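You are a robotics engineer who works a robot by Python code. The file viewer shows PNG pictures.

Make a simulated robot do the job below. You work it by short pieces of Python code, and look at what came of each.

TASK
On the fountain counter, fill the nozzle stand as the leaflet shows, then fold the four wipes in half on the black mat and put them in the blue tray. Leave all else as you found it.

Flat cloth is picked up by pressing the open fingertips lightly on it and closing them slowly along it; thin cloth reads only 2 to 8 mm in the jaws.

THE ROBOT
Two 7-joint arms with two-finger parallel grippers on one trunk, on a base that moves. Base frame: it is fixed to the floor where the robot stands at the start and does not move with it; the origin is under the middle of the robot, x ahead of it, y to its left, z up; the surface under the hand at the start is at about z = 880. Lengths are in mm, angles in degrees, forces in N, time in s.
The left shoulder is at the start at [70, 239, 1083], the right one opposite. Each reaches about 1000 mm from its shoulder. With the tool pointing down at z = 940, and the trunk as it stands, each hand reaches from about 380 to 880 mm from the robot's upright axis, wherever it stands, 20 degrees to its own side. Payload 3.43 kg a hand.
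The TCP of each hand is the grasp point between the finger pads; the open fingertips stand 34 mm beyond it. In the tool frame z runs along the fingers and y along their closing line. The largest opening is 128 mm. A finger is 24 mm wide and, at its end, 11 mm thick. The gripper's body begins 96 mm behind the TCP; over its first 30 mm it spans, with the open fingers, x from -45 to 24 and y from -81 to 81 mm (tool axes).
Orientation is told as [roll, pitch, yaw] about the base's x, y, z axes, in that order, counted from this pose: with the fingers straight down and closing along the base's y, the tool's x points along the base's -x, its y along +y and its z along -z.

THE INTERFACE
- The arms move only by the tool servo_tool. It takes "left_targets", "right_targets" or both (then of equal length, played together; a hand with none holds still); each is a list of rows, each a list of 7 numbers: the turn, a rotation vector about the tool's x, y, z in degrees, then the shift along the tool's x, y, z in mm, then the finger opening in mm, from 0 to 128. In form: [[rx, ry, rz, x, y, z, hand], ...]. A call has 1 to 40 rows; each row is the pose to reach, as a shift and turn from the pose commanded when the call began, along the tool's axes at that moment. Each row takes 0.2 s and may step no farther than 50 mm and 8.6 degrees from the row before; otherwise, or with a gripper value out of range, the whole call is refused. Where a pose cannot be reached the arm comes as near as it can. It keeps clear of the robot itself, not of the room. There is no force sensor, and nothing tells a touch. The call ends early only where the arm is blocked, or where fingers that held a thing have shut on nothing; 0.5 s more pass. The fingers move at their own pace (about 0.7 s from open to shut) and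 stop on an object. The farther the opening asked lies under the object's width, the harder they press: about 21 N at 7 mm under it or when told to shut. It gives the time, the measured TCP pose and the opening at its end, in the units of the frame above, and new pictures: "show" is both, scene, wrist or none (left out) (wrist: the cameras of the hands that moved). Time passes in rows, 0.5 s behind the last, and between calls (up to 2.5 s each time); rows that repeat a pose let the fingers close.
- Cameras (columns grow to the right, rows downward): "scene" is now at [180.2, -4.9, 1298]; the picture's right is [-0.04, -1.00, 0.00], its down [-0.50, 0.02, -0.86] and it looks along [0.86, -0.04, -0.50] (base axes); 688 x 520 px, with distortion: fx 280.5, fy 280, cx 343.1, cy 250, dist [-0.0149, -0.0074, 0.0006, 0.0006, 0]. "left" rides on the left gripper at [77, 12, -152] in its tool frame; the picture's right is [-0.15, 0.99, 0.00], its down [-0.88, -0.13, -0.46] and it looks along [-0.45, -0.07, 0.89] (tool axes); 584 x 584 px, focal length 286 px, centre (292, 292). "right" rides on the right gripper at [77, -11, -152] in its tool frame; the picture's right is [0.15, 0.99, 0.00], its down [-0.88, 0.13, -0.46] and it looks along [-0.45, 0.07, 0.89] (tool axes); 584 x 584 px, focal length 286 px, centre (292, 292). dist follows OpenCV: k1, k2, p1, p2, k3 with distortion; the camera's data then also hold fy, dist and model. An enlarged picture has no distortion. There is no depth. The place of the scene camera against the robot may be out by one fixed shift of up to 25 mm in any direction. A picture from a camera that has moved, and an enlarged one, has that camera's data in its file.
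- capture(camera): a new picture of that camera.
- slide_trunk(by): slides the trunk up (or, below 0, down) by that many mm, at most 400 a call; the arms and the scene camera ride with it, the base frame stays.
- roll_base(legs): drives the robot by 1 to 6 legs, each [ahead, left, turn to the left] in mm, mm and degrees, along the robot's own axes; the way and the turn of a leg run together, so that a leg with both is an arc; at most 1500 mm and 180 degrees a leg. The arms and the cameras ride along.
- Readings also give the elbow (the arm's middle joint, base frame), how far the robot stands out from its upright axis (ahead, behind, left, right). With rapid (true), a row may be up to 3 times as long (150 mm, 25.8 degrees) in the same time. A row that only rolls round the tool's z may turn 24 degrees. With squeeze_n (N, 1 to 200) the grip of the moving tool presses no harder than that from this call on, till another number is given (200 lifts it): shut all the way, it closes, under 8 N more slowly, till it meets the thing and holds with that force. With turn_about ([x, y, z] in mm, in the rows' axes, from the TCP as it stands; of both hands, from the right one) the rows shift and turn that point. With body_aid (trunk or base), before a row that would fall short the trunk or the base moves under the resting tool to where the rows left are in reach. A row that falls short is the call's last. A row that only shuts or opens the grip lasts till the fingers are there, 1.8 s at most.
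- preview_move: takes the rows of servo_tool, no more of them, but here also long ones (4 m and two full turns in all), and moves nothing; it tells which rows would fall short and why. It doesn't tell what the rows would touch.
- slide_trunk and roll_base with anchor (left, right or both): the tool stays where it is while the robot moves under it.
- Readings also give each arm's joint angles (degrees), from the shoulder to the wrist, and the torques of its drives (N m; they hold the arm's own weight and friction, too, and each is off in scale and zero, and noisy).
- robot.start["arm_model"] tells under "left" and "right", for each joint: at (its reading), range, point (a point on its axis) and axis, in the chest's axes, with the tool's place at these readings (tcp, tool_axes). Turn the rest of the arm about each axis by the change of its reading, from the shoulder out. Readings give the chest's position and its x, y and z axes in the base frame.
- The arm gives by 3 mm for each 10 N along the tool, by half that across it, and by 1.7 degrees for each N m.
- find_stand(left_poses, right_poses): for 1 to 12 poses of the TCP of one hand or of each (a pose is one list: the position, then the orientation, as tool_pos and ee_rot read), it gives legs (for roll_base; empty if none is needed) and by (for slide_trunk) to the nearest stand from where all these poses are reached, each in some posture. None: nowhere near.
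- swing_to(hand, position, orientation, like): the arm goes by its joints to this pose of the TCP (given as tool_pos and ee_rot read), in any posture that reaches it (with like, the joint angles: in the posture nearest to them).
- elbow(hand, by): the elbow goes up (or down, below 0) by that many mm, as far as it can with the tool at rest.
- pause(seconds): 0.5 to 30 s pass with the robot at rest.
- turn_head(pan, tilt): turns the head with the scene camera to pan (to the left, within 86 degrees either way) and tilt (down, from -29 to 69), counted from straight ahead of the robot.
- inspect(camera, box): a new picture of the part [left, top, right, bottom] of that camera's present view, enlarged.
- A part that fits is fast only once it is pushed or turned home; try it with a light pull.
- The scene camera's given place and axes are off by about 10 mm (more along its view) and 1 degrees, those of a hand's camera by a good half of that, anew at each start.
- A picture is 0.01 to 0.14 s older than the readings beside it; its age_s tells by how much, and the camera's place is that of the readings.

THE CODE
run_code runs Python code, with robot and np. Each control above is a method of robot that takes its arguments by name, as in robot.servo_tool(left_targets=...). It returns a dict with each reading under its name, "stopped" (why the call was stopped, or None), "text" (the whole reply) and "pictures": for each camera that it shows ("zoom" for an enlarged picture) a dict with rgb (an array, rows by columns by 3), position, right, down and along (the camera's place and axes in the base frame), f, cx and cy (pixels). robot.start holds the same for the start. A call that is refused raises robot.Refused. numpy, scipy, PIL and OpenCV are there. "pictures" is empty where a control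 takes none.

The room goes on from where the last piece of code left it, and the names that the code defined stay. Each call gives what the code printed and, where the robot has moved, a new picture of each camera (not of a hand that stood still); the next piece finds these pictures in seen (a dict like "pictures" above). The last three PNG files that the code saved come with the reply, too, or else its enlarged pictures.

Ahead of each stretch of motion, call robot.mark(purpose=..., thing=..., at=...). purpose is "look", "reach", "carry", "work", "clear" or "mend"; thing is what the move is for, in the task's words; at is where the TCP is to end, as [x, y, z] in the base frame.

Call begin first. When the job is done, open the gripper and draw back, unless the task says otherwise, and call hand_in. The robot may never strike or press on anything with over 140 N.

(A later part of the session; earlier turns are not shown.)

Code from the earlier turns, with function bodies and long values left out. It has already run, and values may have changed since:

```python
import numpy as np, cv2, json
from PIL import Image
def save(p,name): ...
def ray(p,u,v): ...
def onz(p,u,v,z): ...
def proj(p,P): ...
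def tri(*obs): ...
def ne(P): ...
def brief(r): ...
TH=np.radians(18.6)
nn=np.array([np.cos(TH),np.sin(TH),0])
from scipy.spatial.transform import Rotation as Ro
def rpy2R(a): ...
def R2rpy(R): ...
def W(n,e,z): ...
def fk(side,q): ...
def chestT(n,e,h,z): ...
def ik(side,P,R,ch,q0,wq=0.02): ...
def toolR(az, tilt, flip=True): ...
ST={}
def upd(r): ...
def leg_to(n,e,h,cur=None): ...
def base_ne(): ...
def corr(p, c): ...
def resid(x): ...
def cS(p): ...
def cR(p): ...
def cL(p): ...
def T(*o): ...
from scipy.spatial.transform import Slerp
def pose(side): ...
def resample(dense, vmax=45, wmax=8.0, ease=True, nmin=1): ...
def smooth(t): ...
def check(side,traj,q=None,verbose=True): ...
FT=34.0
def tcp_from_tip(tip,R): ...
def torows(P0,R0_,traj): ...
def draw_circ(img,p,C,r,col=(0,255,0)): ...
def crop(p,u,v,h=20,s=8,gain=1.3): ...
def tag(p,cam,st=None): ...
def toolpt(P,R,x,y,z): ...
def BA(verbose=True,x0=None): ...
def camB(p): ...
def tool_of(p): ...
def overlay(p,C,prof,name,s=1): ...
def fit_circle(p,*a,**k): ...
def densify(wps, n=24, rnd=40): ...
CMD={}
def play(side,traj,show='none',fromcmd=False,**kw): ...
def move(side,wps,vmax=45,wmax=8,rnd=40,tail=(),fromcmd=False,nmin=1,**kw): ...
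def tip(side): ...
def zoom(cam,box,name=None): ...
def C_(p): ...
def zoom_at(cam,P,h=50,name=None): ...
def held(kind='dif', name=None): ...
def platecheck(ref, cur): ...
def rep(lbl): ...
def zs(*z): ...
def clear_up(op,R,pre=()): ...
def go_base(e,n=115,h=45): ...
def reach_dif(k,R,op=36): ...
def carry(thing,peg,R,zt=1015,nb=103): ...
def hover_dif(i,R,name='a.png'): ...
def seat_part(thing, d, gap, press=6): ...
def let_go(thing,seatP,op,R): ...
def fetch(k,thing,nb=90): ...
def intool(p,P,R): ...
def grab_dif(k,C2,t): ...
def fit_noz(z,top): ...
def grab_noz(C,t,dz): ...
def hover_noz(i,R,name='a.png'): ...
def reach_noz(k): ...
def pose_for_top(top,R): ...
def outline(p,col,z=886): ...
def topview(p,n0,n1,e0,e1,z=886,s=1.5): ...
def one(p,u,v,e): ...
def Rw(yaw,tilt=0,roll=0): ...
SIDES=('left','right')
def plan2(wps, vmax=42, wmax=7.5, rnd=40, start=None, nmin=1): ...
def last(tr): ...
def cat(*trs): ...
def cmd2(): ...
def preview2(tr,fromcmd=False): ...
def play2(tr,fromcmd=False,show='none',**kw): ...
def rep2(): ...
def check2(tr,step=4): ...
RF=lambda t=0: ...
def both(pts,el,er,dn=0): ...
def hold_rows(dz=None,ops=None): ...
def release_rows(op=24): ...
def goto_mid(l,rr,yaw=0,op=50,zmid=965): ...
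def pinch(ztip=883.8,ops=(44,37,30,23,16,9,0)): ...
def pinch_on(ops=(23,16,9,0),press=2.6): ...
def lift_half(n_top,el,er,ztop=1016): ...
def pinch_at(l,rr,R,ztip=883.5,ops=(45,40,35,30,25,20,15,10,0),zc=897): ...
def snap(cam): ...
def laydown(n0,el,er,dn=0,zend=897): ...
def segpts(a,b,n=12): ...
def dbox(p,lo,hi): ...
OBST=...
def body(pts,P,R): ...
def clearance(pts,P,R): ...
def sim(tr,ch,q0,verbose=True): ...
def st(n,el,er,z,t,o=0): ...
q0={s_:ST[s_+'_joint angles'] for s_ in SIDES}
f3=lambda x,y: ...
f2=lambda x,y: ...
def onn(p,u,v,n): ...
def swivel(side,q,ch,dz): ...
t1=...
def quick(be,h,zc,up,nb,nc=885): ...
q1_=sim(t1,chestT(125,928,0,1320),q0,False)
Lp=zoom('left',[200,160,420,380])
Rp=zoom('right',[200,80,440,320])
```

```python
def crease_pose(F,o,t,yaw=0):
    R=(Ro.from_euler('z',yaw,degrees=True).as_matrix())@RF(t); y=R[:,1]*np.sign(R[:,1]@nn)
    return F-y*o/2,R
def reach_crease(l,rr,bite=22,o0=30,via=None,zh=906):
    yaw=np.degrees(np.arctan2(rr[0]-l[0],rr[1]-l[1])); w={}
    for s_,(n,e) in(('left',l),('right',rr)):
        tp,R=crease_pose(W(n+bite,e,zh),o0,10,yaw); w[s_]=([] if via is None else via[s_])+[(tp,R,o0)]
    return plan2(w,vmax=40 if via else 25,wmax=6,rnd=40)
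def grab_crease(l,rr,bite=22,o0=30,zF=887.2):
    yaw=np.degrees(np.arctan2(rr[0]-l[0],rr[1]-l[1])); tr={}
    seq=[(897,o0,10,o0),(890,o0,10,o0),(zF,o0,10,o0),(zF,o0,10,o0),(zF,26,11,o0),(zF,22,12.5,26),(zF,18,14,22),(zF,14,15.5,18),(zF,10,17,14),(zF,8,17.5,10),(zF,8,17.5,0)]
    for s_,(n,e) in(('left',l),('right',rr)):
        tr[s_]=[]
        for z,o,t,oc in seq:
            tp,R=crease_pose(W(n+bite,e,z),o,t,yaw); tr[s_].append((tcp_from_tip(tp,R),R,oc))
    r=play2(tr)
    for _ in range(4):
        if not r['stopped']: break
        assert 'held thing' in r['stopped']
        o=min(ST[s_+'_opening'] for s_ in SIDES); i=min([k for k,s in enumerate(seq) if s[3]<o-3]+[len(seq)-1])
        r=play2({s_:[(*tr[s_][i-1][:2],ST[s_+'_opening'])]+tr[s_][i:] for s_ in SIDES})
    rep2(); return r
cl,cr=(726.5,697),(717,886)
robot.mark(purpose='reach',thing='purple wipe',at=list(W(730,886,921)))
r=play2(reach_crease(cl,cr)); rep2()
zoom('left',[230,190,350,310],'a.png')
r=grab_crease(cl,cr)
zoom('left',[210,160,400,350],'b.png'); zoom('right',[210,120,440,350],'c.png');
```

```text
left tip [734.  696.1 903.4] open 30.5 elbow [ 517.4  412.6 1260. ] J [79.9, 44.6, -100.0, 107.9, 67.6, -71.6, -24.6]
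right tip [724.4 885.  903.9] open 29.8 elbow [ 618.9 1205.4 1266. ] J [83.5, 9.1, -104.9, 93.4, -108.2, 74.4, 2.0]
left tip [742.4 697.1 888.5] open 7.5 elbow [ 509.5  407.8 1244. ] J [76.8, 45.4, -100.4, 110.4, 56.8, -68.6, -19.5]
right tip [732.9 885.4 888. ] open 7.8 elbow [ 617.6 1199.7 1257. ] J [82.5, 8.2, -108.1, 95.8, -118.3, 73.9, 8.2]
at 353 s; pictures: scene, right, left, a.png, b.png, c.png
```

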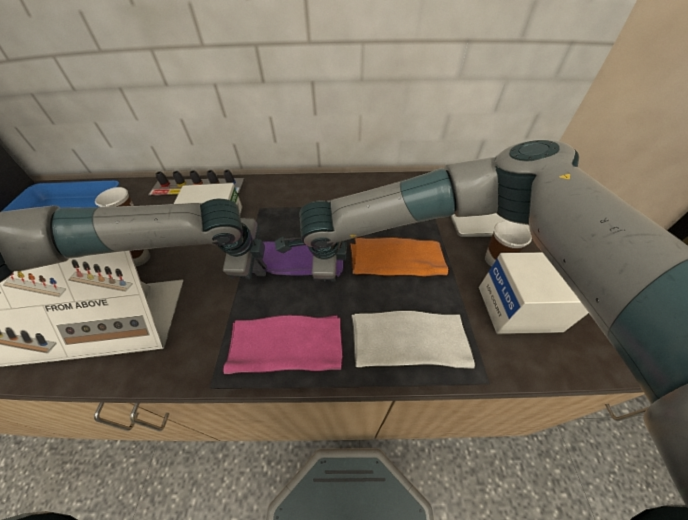

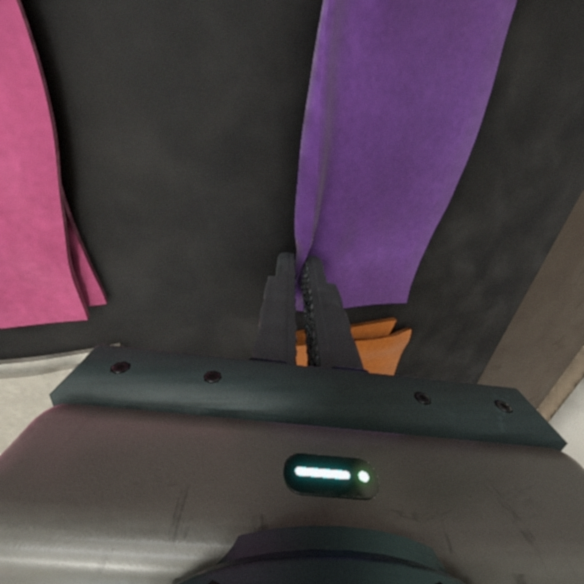

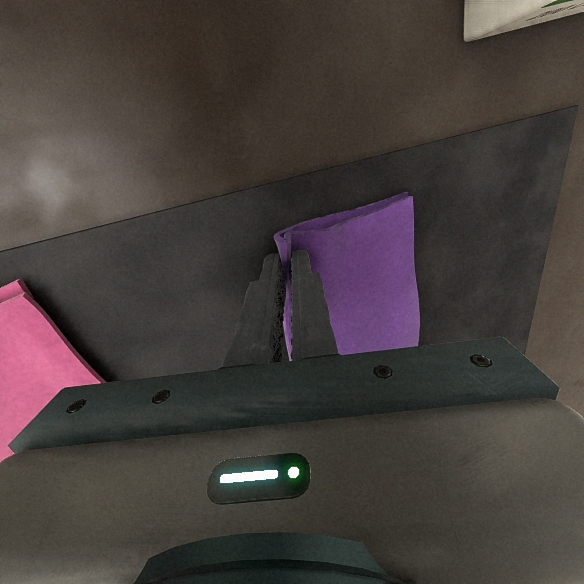

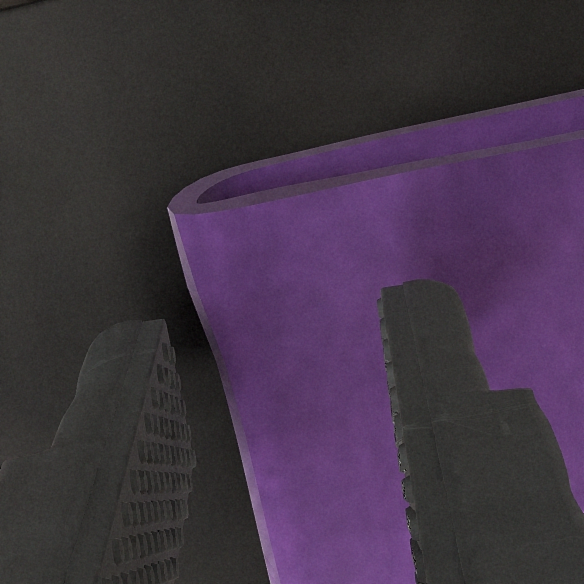

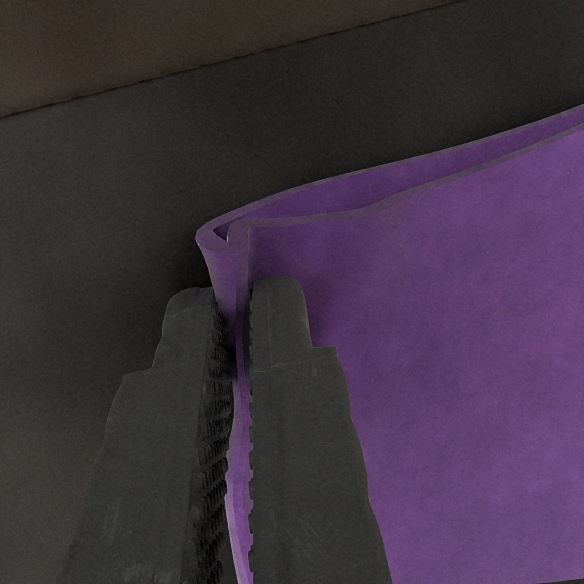

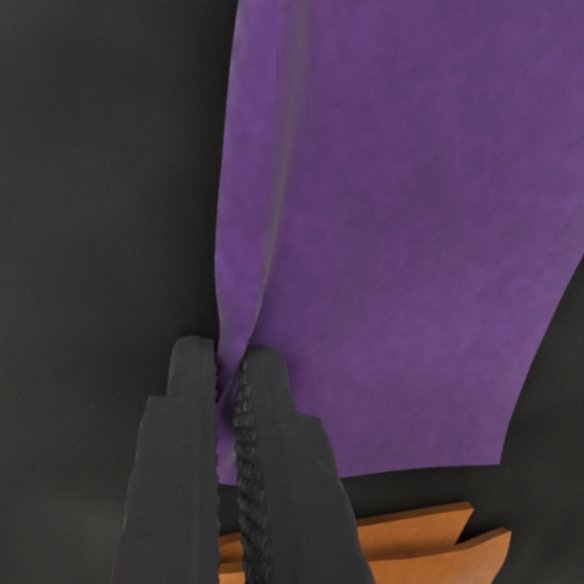

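```python
TB=(105,215,12); TE=(-122,68)
def carry_pose(z=1150,n=960,t=30):
    bn,be,bh=base_ne(); Q=Ro.from_euler('z',bh-TB[2],degrees=True).as_matrix()
    return {s_:(W(bn,be,0)+Q@(W(n,e,z)-W(TB[0],TB[1],0)),Q@RF(t)) for s_,e in zip(SIDES,TE)}
def lift_carry():
    cp=carry_pose(); w={}
    for s_ in SIDES:
        P,R=CMD[s_]; t=P+R[:,2]*FT
        w[s_]=[(t+W(28,0,45),R,0),(t+W(85,0,140)+.15*(cp[s_][0]-t)*[1,1,0],Slerp([0,1],Ro.from_matrix([R,cp[s_][1]]))(.4).as_matrix(),0),(*cp[s_],0)]
    tr=plan2(w,vmax=30,wmax=5,start=cmd2()); pv=preview2(tr,True); print(len(tr['left']),pv); assert 'short' not in pv
    r=play2(tr,fromcmd=True); rep2(); return r
robot.mark(purpose='carry',thing='purple wipe',at=list(W(872,68,930)))
r=lift_carry()
zoom('scene',[250,60,430,240],'a.png'); zoom('left',[200,130,400,330],'b.png');
```

```text
15 every row is in reach
left tip [1032.2  776.1 1149.1] open 4.8 elbow [ 608.   572.9 1357. ] J [94.5, 20.1, -88.1, 57.5, 77.6, -68.5, -62.1]
right tip [ 992.7  960.2 1150.5] open 7.0 elbow [ 618.9 1176.9 1391. ] J [99.7, 5.4, -98.9, 58.0, -105.3, 75.5, -22.7]
at 358 s; pictures: scene, right, left, a.png, b.png
```

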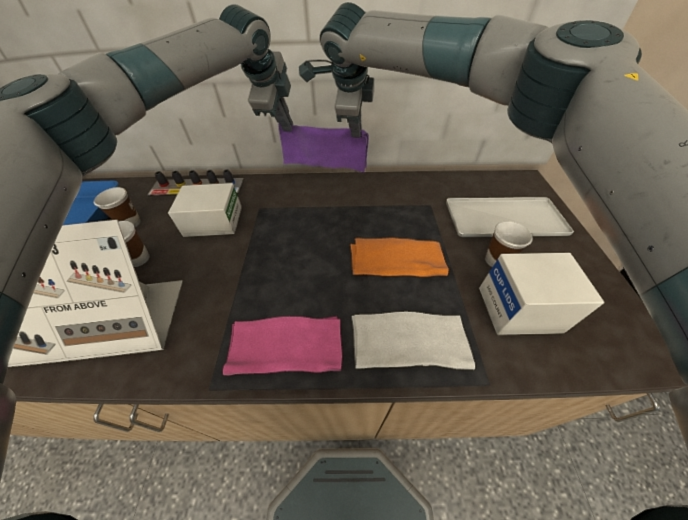

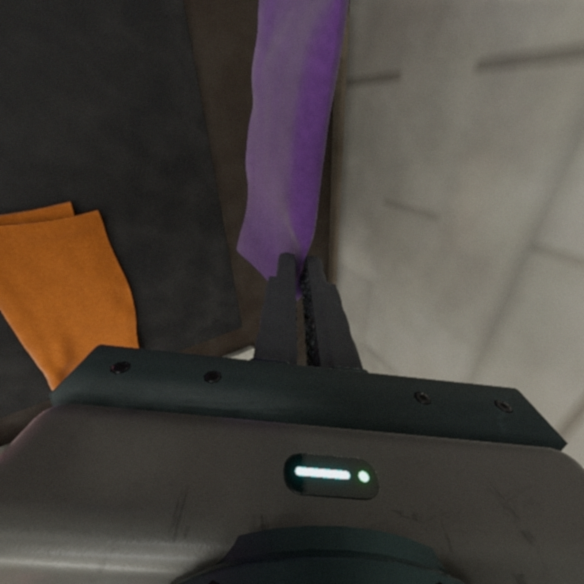

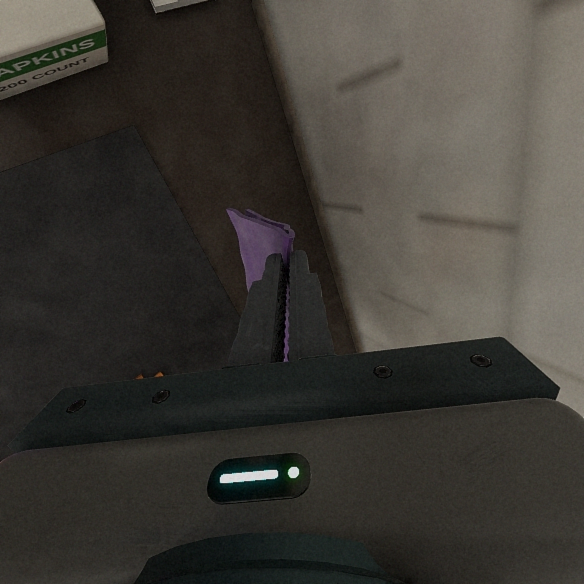

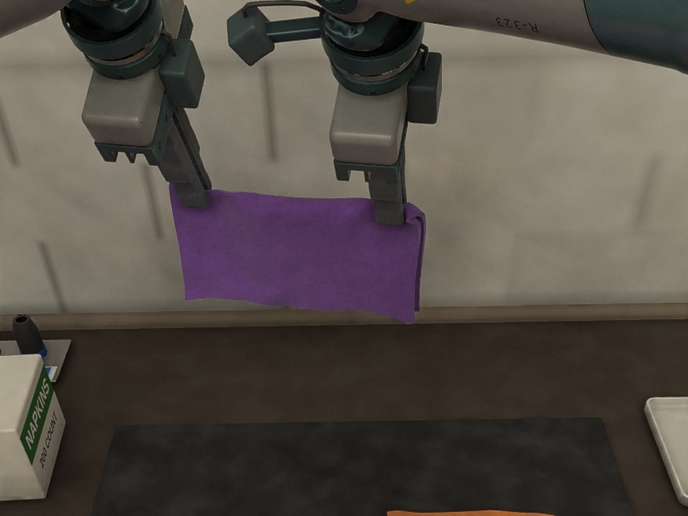

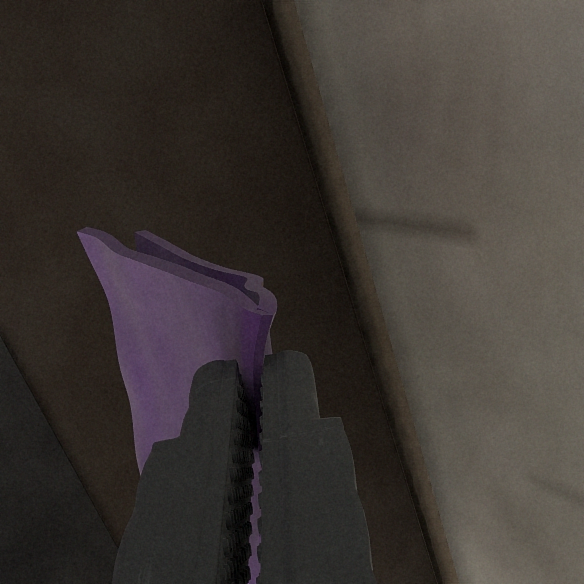

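```python
Zh=zoom('scene',[250,60,430,240])
print('bottom',onn(Zh,186,299,1038),onn(Zh,413,323,995))
upd(robot.elbow(hand='left',by=80)); upd(robot.elbow(hand='right',by=45)); rep2()
l1=leg_to(95,840,12); x,y=W(95,840,0)[:2]; l2=leg_to(103,TB[1],12,cur=[x,y,np.degrees(TH)+12]); print(l1,l2)
r=upd(robot.roll_base(legs=[l1,l2])); print(base_ne(),r['stopped']); rep2()
```

```text
bottom [1038.   743.7 1033.5] [ 995.   984.6 1028.1]
left tip [1032.5  776.1 1149. ] open 4.8 elbow [ 597.5  597.8 1443. ] J [109.2, 16.0, -124.3, 57.2, 108.0, -50.3, -63.3]
right tip [ 992.6  960.1 1150.1] open 7.0 elbow [ 608.6 1160.7 1438. ] J [107.5, 2.9, -116.7, 57.9, -89.7, 65.5, -21.3]
[-20.723083321115226, 91.60004404148768, 11.900000000000002] [137.76998756697003, 609.6789569320865, 0.0]
[102.2 211.   12. ] None
left tip [ 958.2 -129.5 1148.2] open 4.8 elbow [ 494.9 -213.3 1443. ] J [109.1, 16.2, -124.1, 57.2, 108.1, -50.2, -63.7]
right tip [ 957.5   59.2 1150. ] open 7.0 elbow [ 623.6  335.4 1438. ] J [107.5, 2.7, -116.8, 57.8, -89.8, 65.6, -21.3]
at 366 s; pictures: scene, right, left, 423_zoom.png
```

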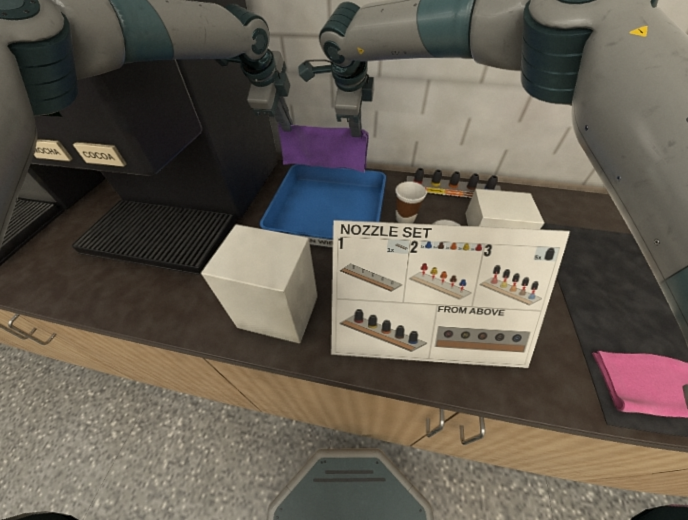

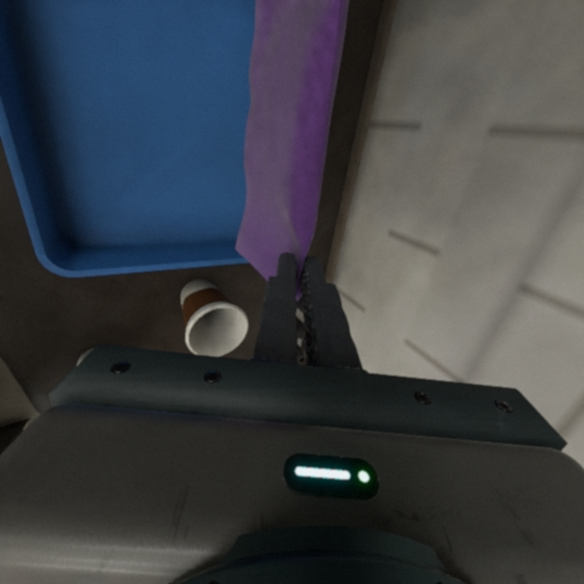

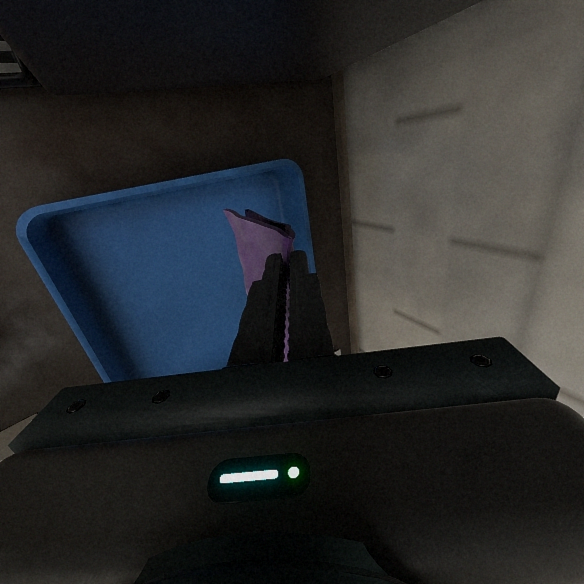

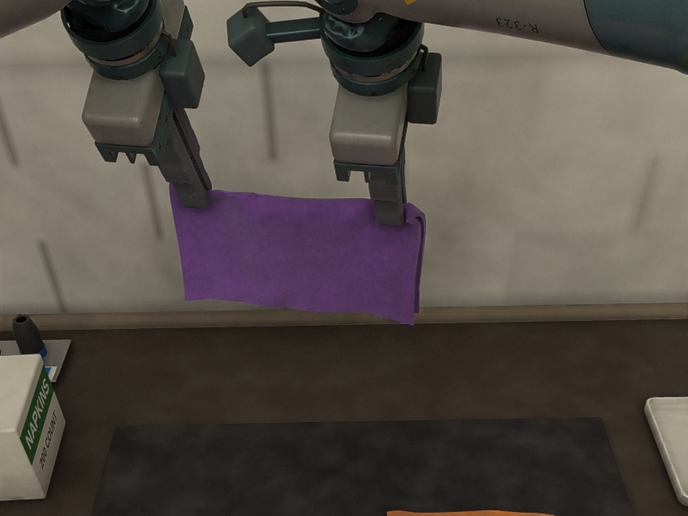

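```python
Lp,Rp=snap('left'),snap('right')
a=topview(Lp,740,1130,-220,170,z=941,s=1.5); b=topview(Rp,740,1130,-220,170,z=941,s=1.5)
c=topview(Lp,740,1130,-220,170,z=884,s=1.5); d_=topview(Rp,740,1130,-220,170,z=884,s=1.5)
Image.fromarray(np.clip(np.vstack([np.hstack([a,b]),np.hstack([c,d_])])*1.5,0,255).astype(np.uint8)).save('a.png')
def chest_now(): return (np.array(ST['chest position']),np.array(ST['chest axes']).T)
def qnow(): return {s_:ST[s_+'_joint angles'] for s_ in SIDES}
def plan_tray(nc,z0,L=118,tend=18,dz=13):
    # nc: where the fingertips end, z0: height of what the wipe lands on
    pts=[(nc+130,z0+L+30,33,0),(nc+120,z0+L-2,33,0),(nc+62,z0+L/2+1,25,0),(nc,z0+dz,tend,0)]
    return plan2(both(pts,*TE),vmax=26,wmax=5,rnd=22)
tr=plan_tray(880,884); print(len(tr['left']),preview2(tr)); sim(tr,chest_now(),qnow());
```

```text
14 every row is in reach
  left err 0.0 minJ4 39 end el [ 517. -215. 1320.] [  93.   15. -131.   60.  104.  -42.  -59.] {'cocoa': 56, 'cocoa2': 56, 'rimF': 51}
  right err 0.0 minJ4 44 end el [ 641.  330. 1300.] [  89.    3. -122.   60.  -93.   57.  -15.] {'rimF': 51, 'leaf': 65}
at 366 s; pictures: scene, a.png
```

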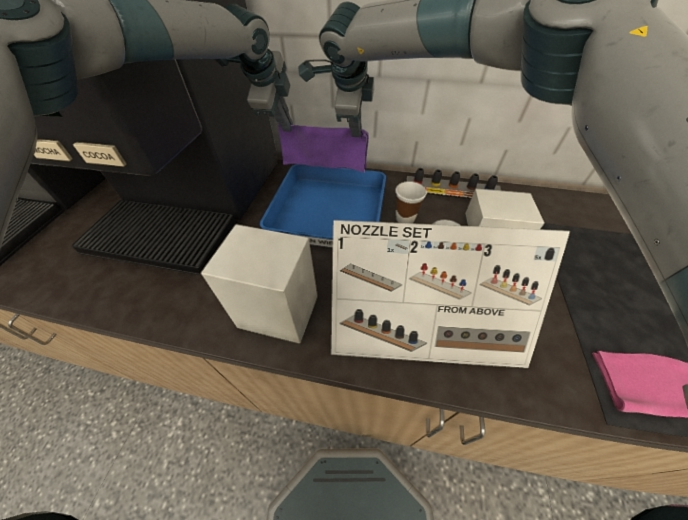

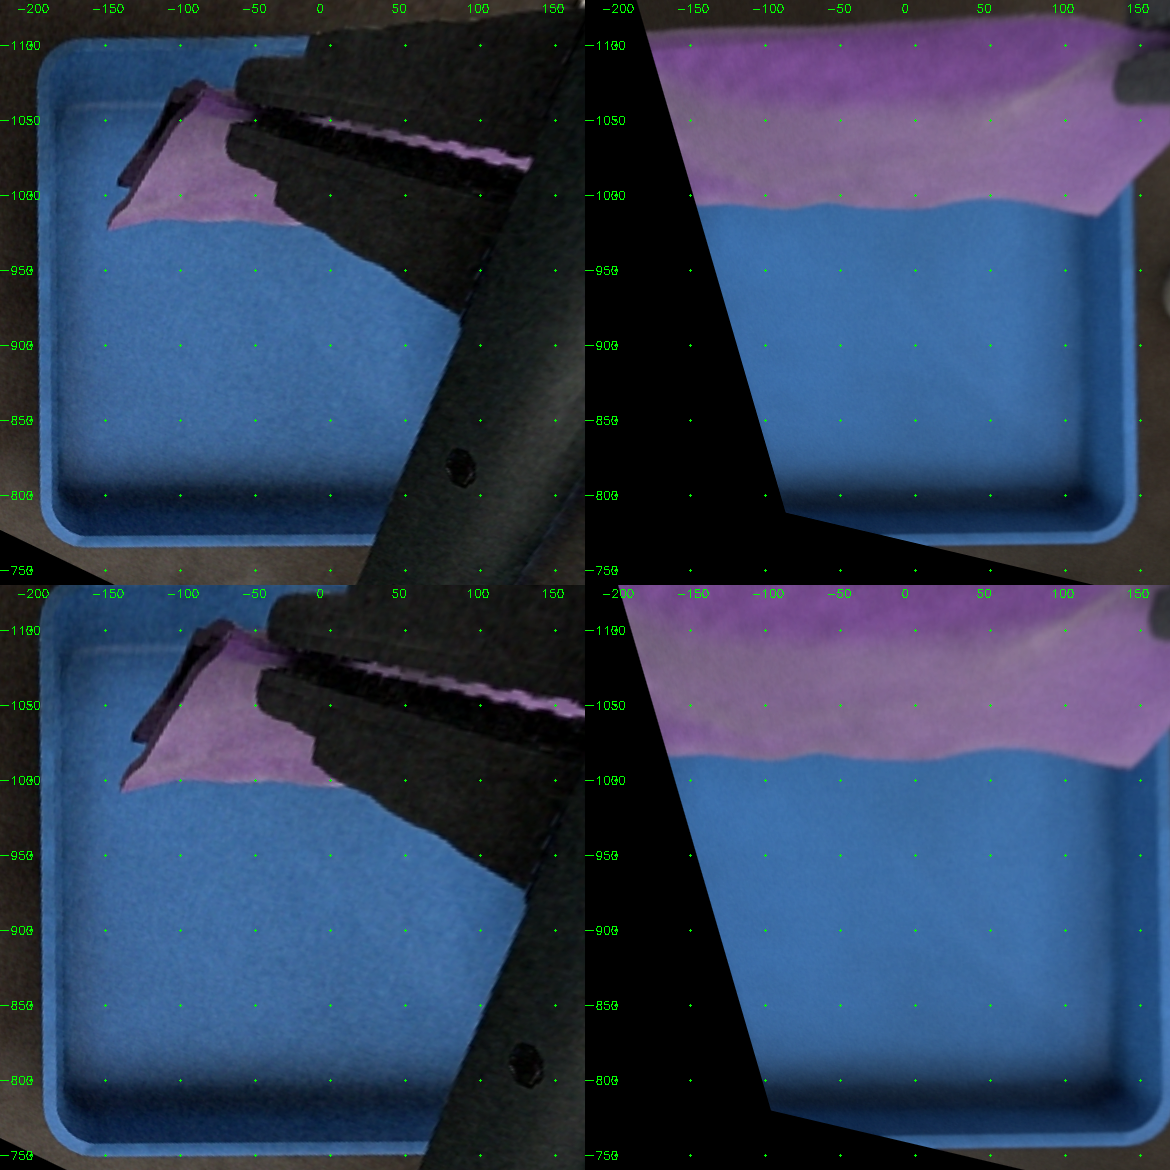

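```python
TE=(-118.5,70.5)
def plan_tray(nc,z0,L=118,tend=18,dz=13,t0=33,zl=None):
    zl=z0 if zl is None else zl
    pts=[(nc+130,zl+L+30,t0,0),(nc+120,zl+L-2,t0,0),(nc+62,(z0+zl)/2+L/2+1,(t0+tend)/2,0),(nc,z0+dz,tend,0)]
    return plan2(both(pts,*TE),vmax=26,wmax=5,rnd=22)
for nc,z0,te,t0 in((850,884,14,28),(910,908,24,40)):
    tr=plan_tray(nc,z0,tend=te,t0=t0); print(nc,len(tr['left']),preview2(tr)); sim(tr,chest_now(),qnow())
tr=plan_tray(850,884,tend=14,t0=28)
```

```text
850 14 every row is in reach
  left err 0.0 minJ4 45 end el [ 513. -223. 1332.] [  94.   16. -131.   64.  105.  -45.  -57.] {'cocoa': 56, 'cocoa2': 56, 'rimF': 27}
  right err 0.0 minJ4 49 end el [ 643.  340. 1306.] [  90.    4. -121.   64.  -91.   58.  -14.] {'rimF': 27, 'leaf': 66}
910 14 every row is in reach
  left err 0.0 minJ4 37 end el [ 519. -210. 1331.] [  94.   15. -132.   60.  101.  -37.  -56.] {'cocoa': 56, 'cocoa2': 56}
  right err 0.0 minJ4 43 end el [ 642.  331. 1315.] [  91.    3. -123.   60.  -98.   55.  -11.] {}
at 366 s; pictures: scene
```

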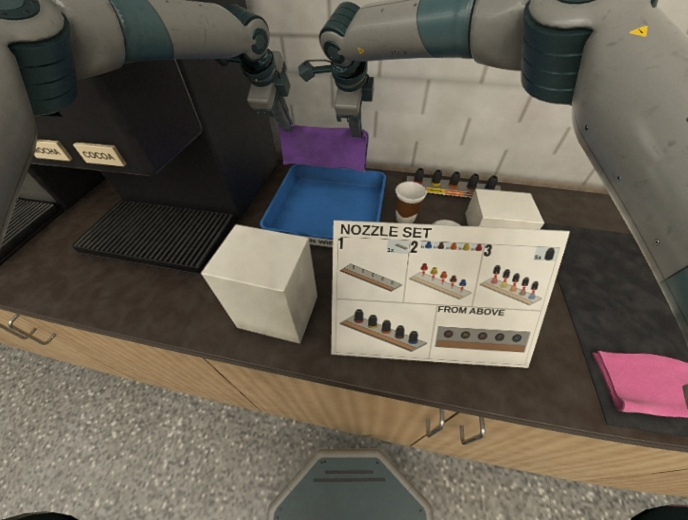

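```python
tr=plan_tray(852,884,tend=16,t0=28)
r=play2(tr); rep2()
zoom('left',[170,110,450,390],'a.png');
```

```text
left tip [ 851.5 -117.8  896.9] open 4.5 elbow [ 501.  -240.8 1323. ] J [92.6, 19.7, -125.3, 67.9, 95.1, -45.8, -52.0]
right tip [851.7  72.  896.8] open 6.8 elbow [ 641.3  345.6 1314. ] J [91.0, 4.3, -121.9, 66.9, -93.6, 57.3, -10.4]
at 370 s; pictures: scene, right, left, a.png
```

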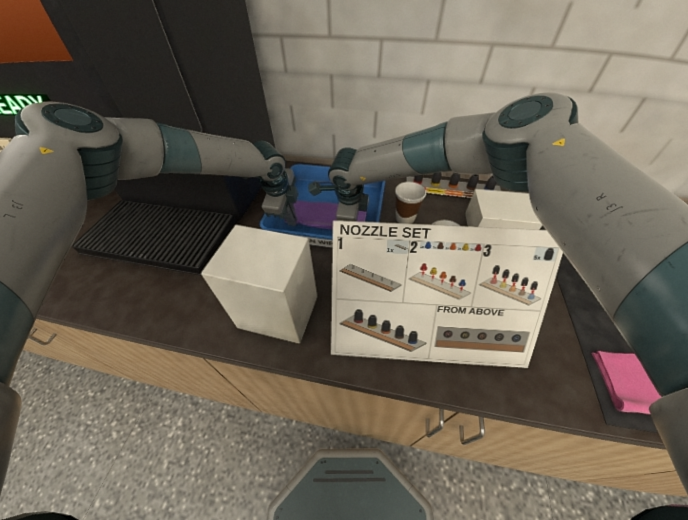

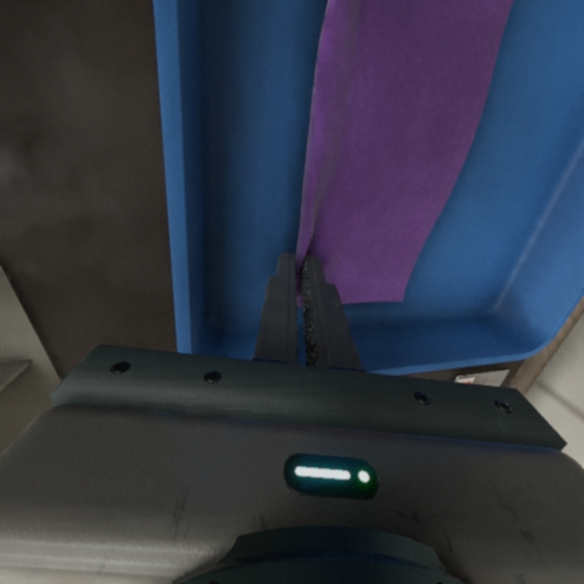

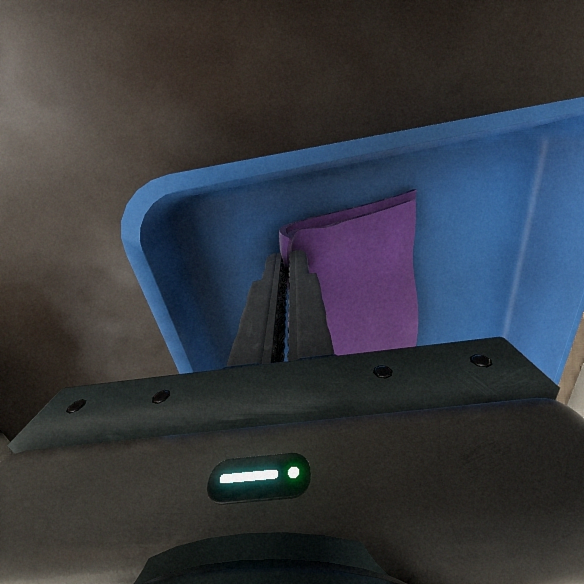

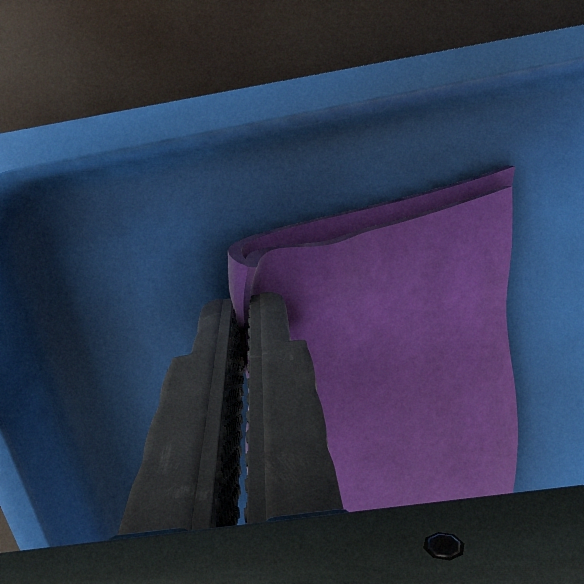

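```python
def leave_tray(thing,name='a.png'):
    robot.mark(purpose='clear',thing=thing,at=list(W(850,70,1075)))
    rel=release_rows(22)
    up=plan2(both([(ne(tip('left'))[0]-5,1045,16,30)],*TE),vmax=36,start=last(rel))
    r=play2(cat(rel,up),fromcmd=True); rep2()
    a=topview(snap('left'),760,1110,-200,160,z=890,s=1.6); b=topview(snap('right'),760,1110,-200,160,z=890,s=1.6); c=topview(zoom('scene',[250,150,400,262]),760,1110,-200,160,z=890,s=1.6)
    Image.fromarray(np.clip(np.hstack([a,b,c])*1.4,0,255).astype(np.uint8)).save(name)
leave_tray('purple wipe')
assert min(ST[s_+'_elbow'][2] for s_ in SIDES)>1330
robot.mark(purpose='reach',thing='orange wipe',at=list(W(730,1166,921)))
r=upd(robot.roll_base(legs=[leg_to(85,1215,12)])); print(base_ne(),r['stopped']); rep2()
Sx=zoom('scene',[170,190,470,400],'b.png'); Image.fromarray(topview(Sx,430,930,620,1240,z=888,s=1.6)).save('c.png')
```

```text
left tip [ 846.3 -117.8 1045.1] open 31.0 elbow [ 477.3 -261.4 1412. ] J [105.2, 23.4, -121.5, 75.0, 101.1, -56.6, -53.5]
right tip [ 845.8   71.  1045.6] open 29.8 elbow [ 637.1  370.6 1407. ] J [103.2, 7.7, -115.9, 74.5, -86.9, 67.0, -11.8]
[  79.5 1201.7   11.2] None
left tip [ 824.9  883.3 1044.6] open 31.0 elbow [ 458.   736.6 1412. ] J [105.2, 23.4, -121.5, 75.1, 101.1, -56.6, -53.5]
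right tip [ 822.4 1072.1 1045.4] open 29.8 elbow [ 610.8 1370.4 1407. ] J [103.2, 7.7, -115.9, 74.5, -86.9, 67.0, -11.8]
at 378 s; pictures: scene, right, left, a.png, b.png, c.png
```

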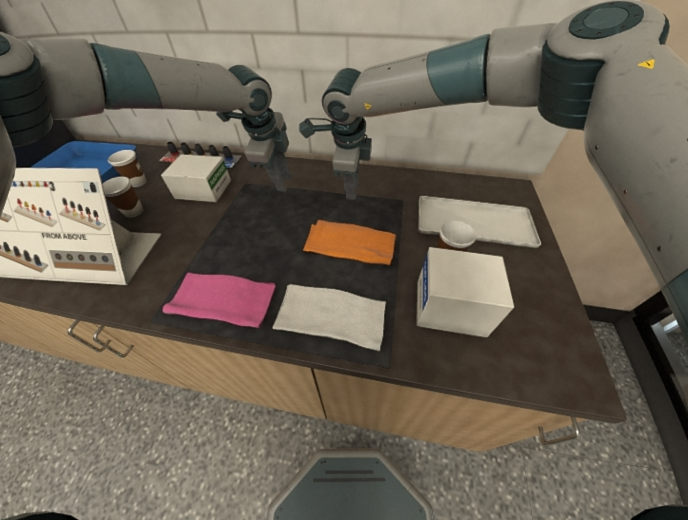

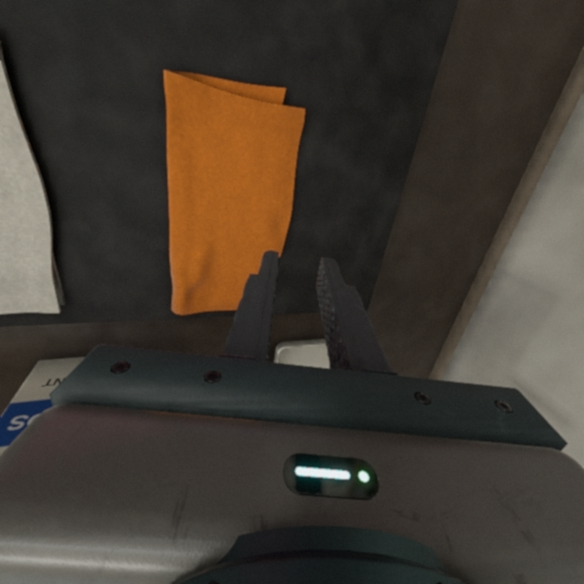

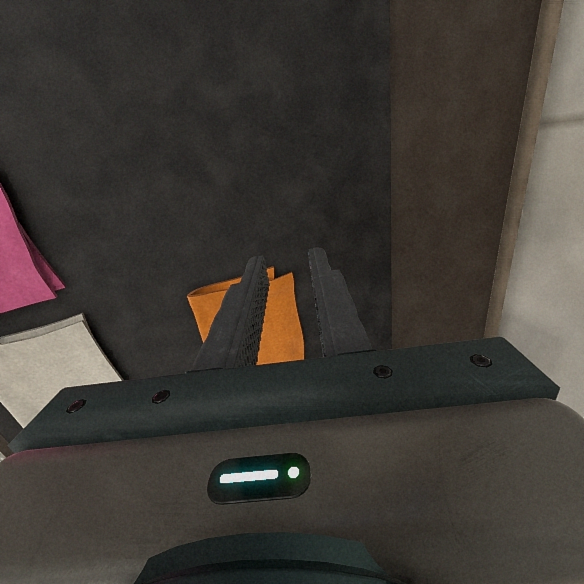

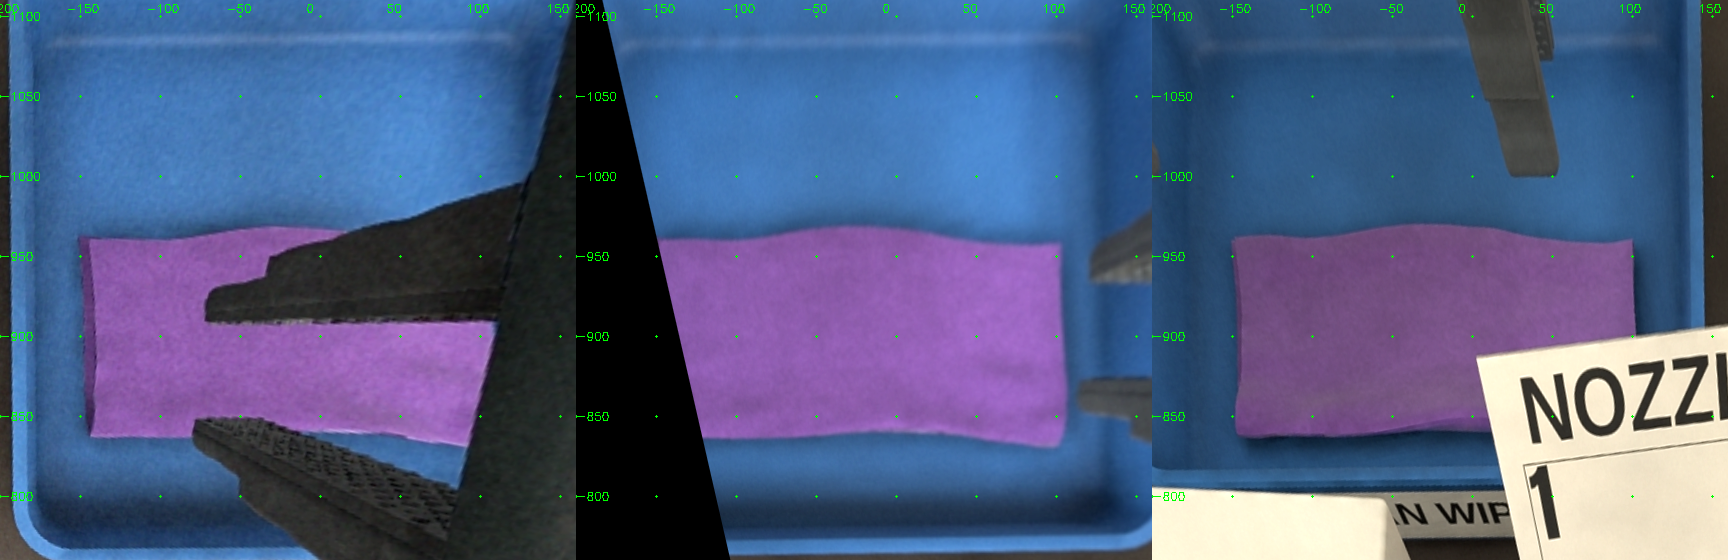

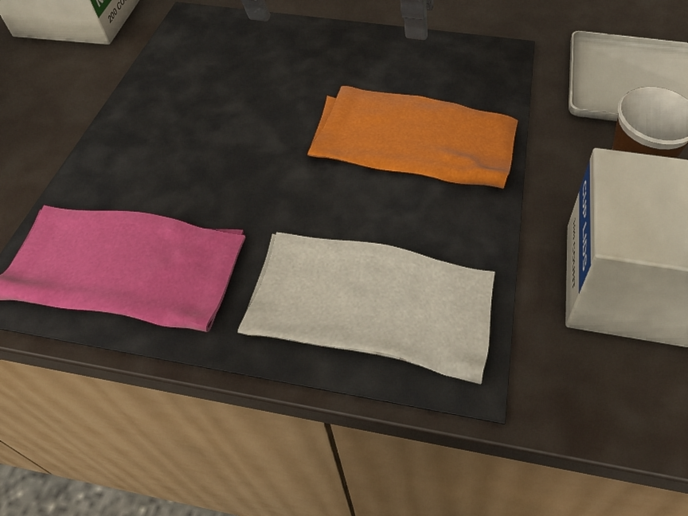

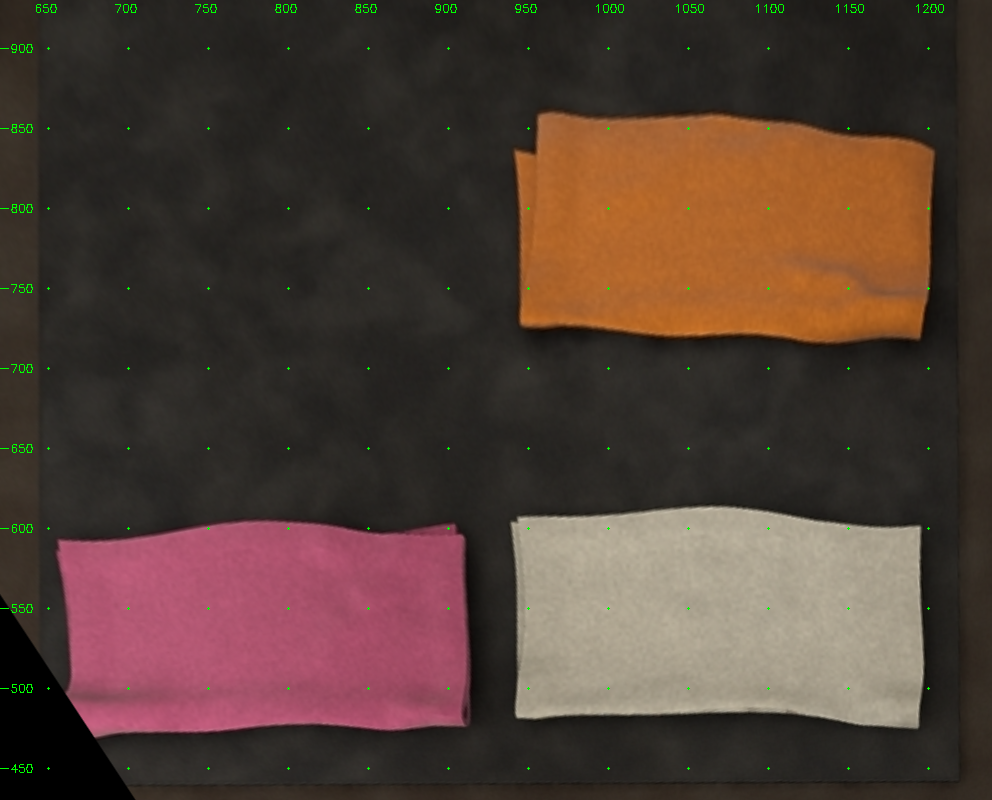

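```python
def crease_seq(cl,cr,drag=(0,0),bite=22,zF=887.2):
    yaw=np.degrees(np.arctan2(cr[0]-cl[0],cr[1]-cl[1])); tr={}; hov={}
    for s_,(n,e),d in zip(SIDES,(cl,cr),drag):
        b0=bite+d*.55; b1=b0-d; o0=b0+8; t0=np.degrees(np.arcsin(6.6/(o0+8)))
        def P_(z,f,oc):
            o=o0+(8-o0)*f; tp,R=crease_pose(W(n+b0+(b1-b0)*f,e,z),o,t0+(17.5-t0)*f**1.3,yaw); return (tcp_from_tip(tp,R),R,oc)
        fs=[1/6,2/6,3/6,4/6,5/6,1]
        ocs=[o0]+[o0+(8-o0)*f for f in fs[:-1]]
        tr[s_]=[P_(897,0,o0),P_(890,0,o0),P_(zF,0,o0),P_(zF,0,o0)]+[P_(zF,f,oc) for f,oc in zip(fs,ocs)]+[P_(zF,1,0)]
        P,R,_=P_(910,0,o0); hov[s_]=(P+R[:,2]*FT,R,o0)
    return hov,tr
def reach_hov(hov):
    w={}
    for s_ in SIDES:
        t=tip(s_); P,R,o=hov[s_]; m=P+.12*(t-P); m[2]=955; w[s_]=[(m,R,o),hov[s_]]
    tr=plan2(w,vmax=40,wmax=6,rnd=40); pv=preview2(tr); print(len(tr['left']),pv); assert 'short' not in pv
    sim(tr,chest_now(),qnow()); r=play2(tr); rep2(); return r
def play_grab(tr):
    r=play2(tr)
    for _ in range(4):
        if not r['stopped']: break
        assert 'held thing' in r['stopped']
        n=len(tr['left']); i=min(min([k for k in range(n) if tr[s_][k][2]<ST[s_+'_opening']-3]+[n-1]) for s_ in SIDES)
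        r=play2({s_:[(*tr[s_][i-1][:2],ST[s_+'_opening'])]+[(P,R,min(o,ST[s_+'_opening'])) for P,R,o in tr[s_][i:]] for s_ in SIDES})
    rep2(); return r
def crease_views(cl,cr,name='a.png'):
    ims=[]
    for s_,(n,e) in zip(SIDES,(cl,cr)):
        z=zoom(s_,[190,110,440,360]); ims.append(topview(z,n-45,n+150,e-65,e+55,z=888,s=4))
    Image.fromarray(np.clip(np.hstack(ims)*1.3,0,255).astype(np.uint8)).save(name)
cl,cr=(725.5,976),(717.5,1166)
hov,trg=crease_seq(cl,cr,drag=(18,3))
r=reach_hov(hov); crease_views(cl,cr)
```

```text
7 every row is in reach
  left err 0.0 minJ4 76 end el [ 492.  776. 1353.] [  97.   17. -127.   84.   95.  -52.  -38.] {}
  right err 0.0 minJ4 76 end el [ 624. 1448. 1348.] [  96.   18. -123.   95.  -98.   59.    4.] {'lids': 59}
left tip [737.5 976.8 907.5] open 39.0 elbow [ 486.   769.2 1345. ] J [95.6, 18.1, -123.1, 84.6, 91.9, -54.4, -37.1]
right tip [ 725.4 1167.4  907.1] open 32.8 elbow [ 621.6 1451.1 1351. ] J [96.5, 18.3, -123.3, 95.6, -97.6, 58.6, 3.9]
at 380 s; pictures: scene, right, left, a.png
```

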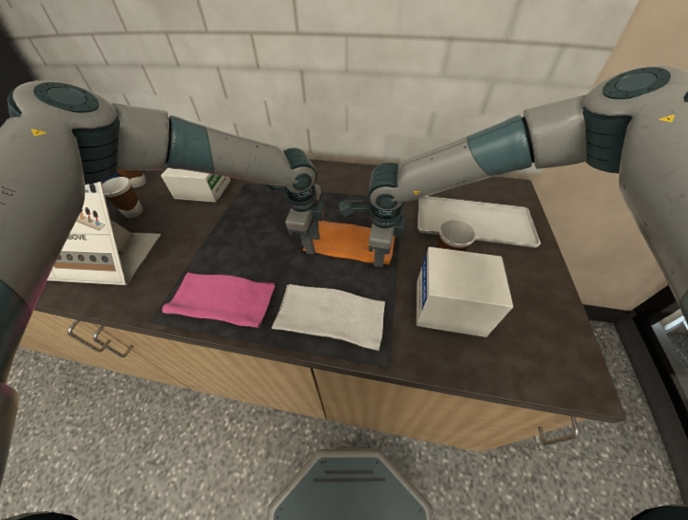

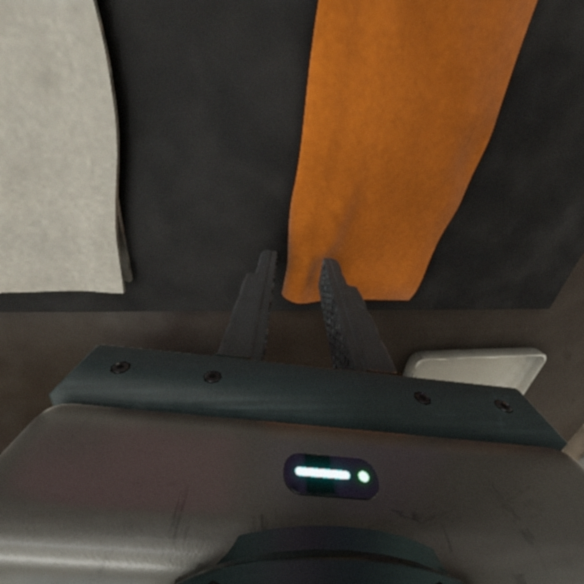

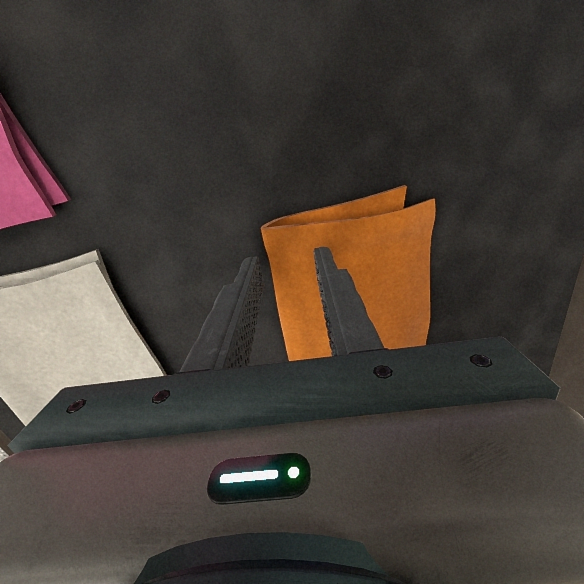

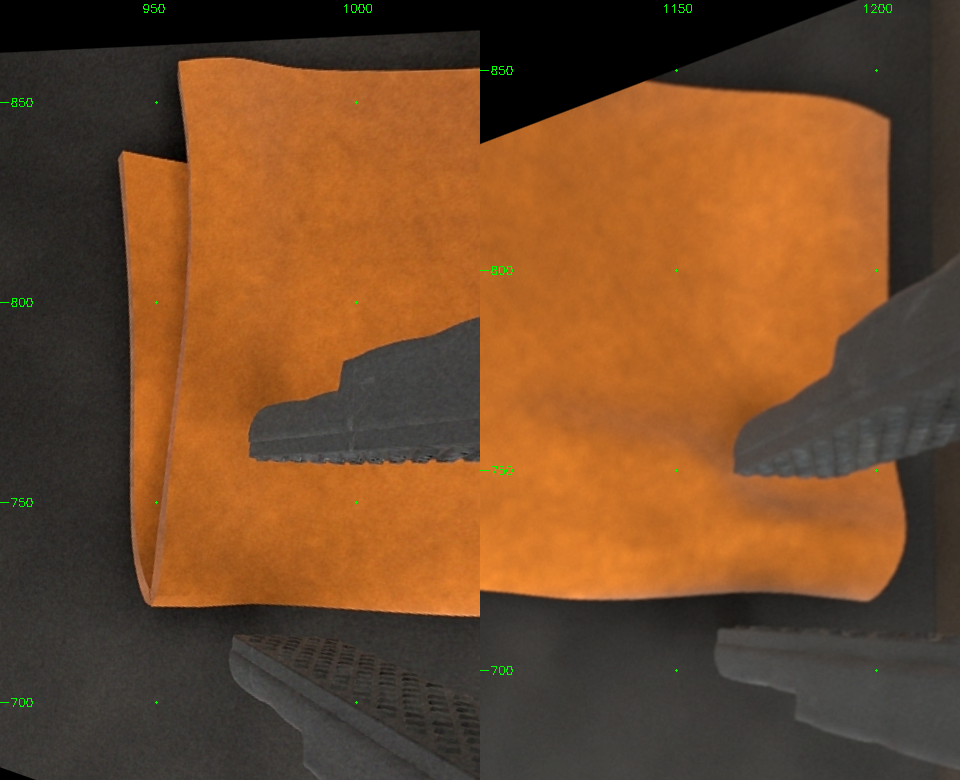

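```python
cl,cr=(724.5,976),(718.5,1166)
hov,trg=crease_seq(cl,cr,drag=(20,3))
r=play_grab(trg); crease_views(cl,cr)
```

```text
left tip [734.6 976.1 888.1] open 8.0 elbow [ 476.   748.9 1333. ] J [94.1, 21.0, -125.1, 93.5, 71.7, -48.0, -20.3]
right tip [ 733.4 1164.4  888.2] open 8.0 elbow [ 622.6 1441.9 1339. ] J [94.9, 17.0, -125.8, 98.6, -111.4, 58.0, 14.9]
at 383 s; pictures: scene, right, left, a.png
```

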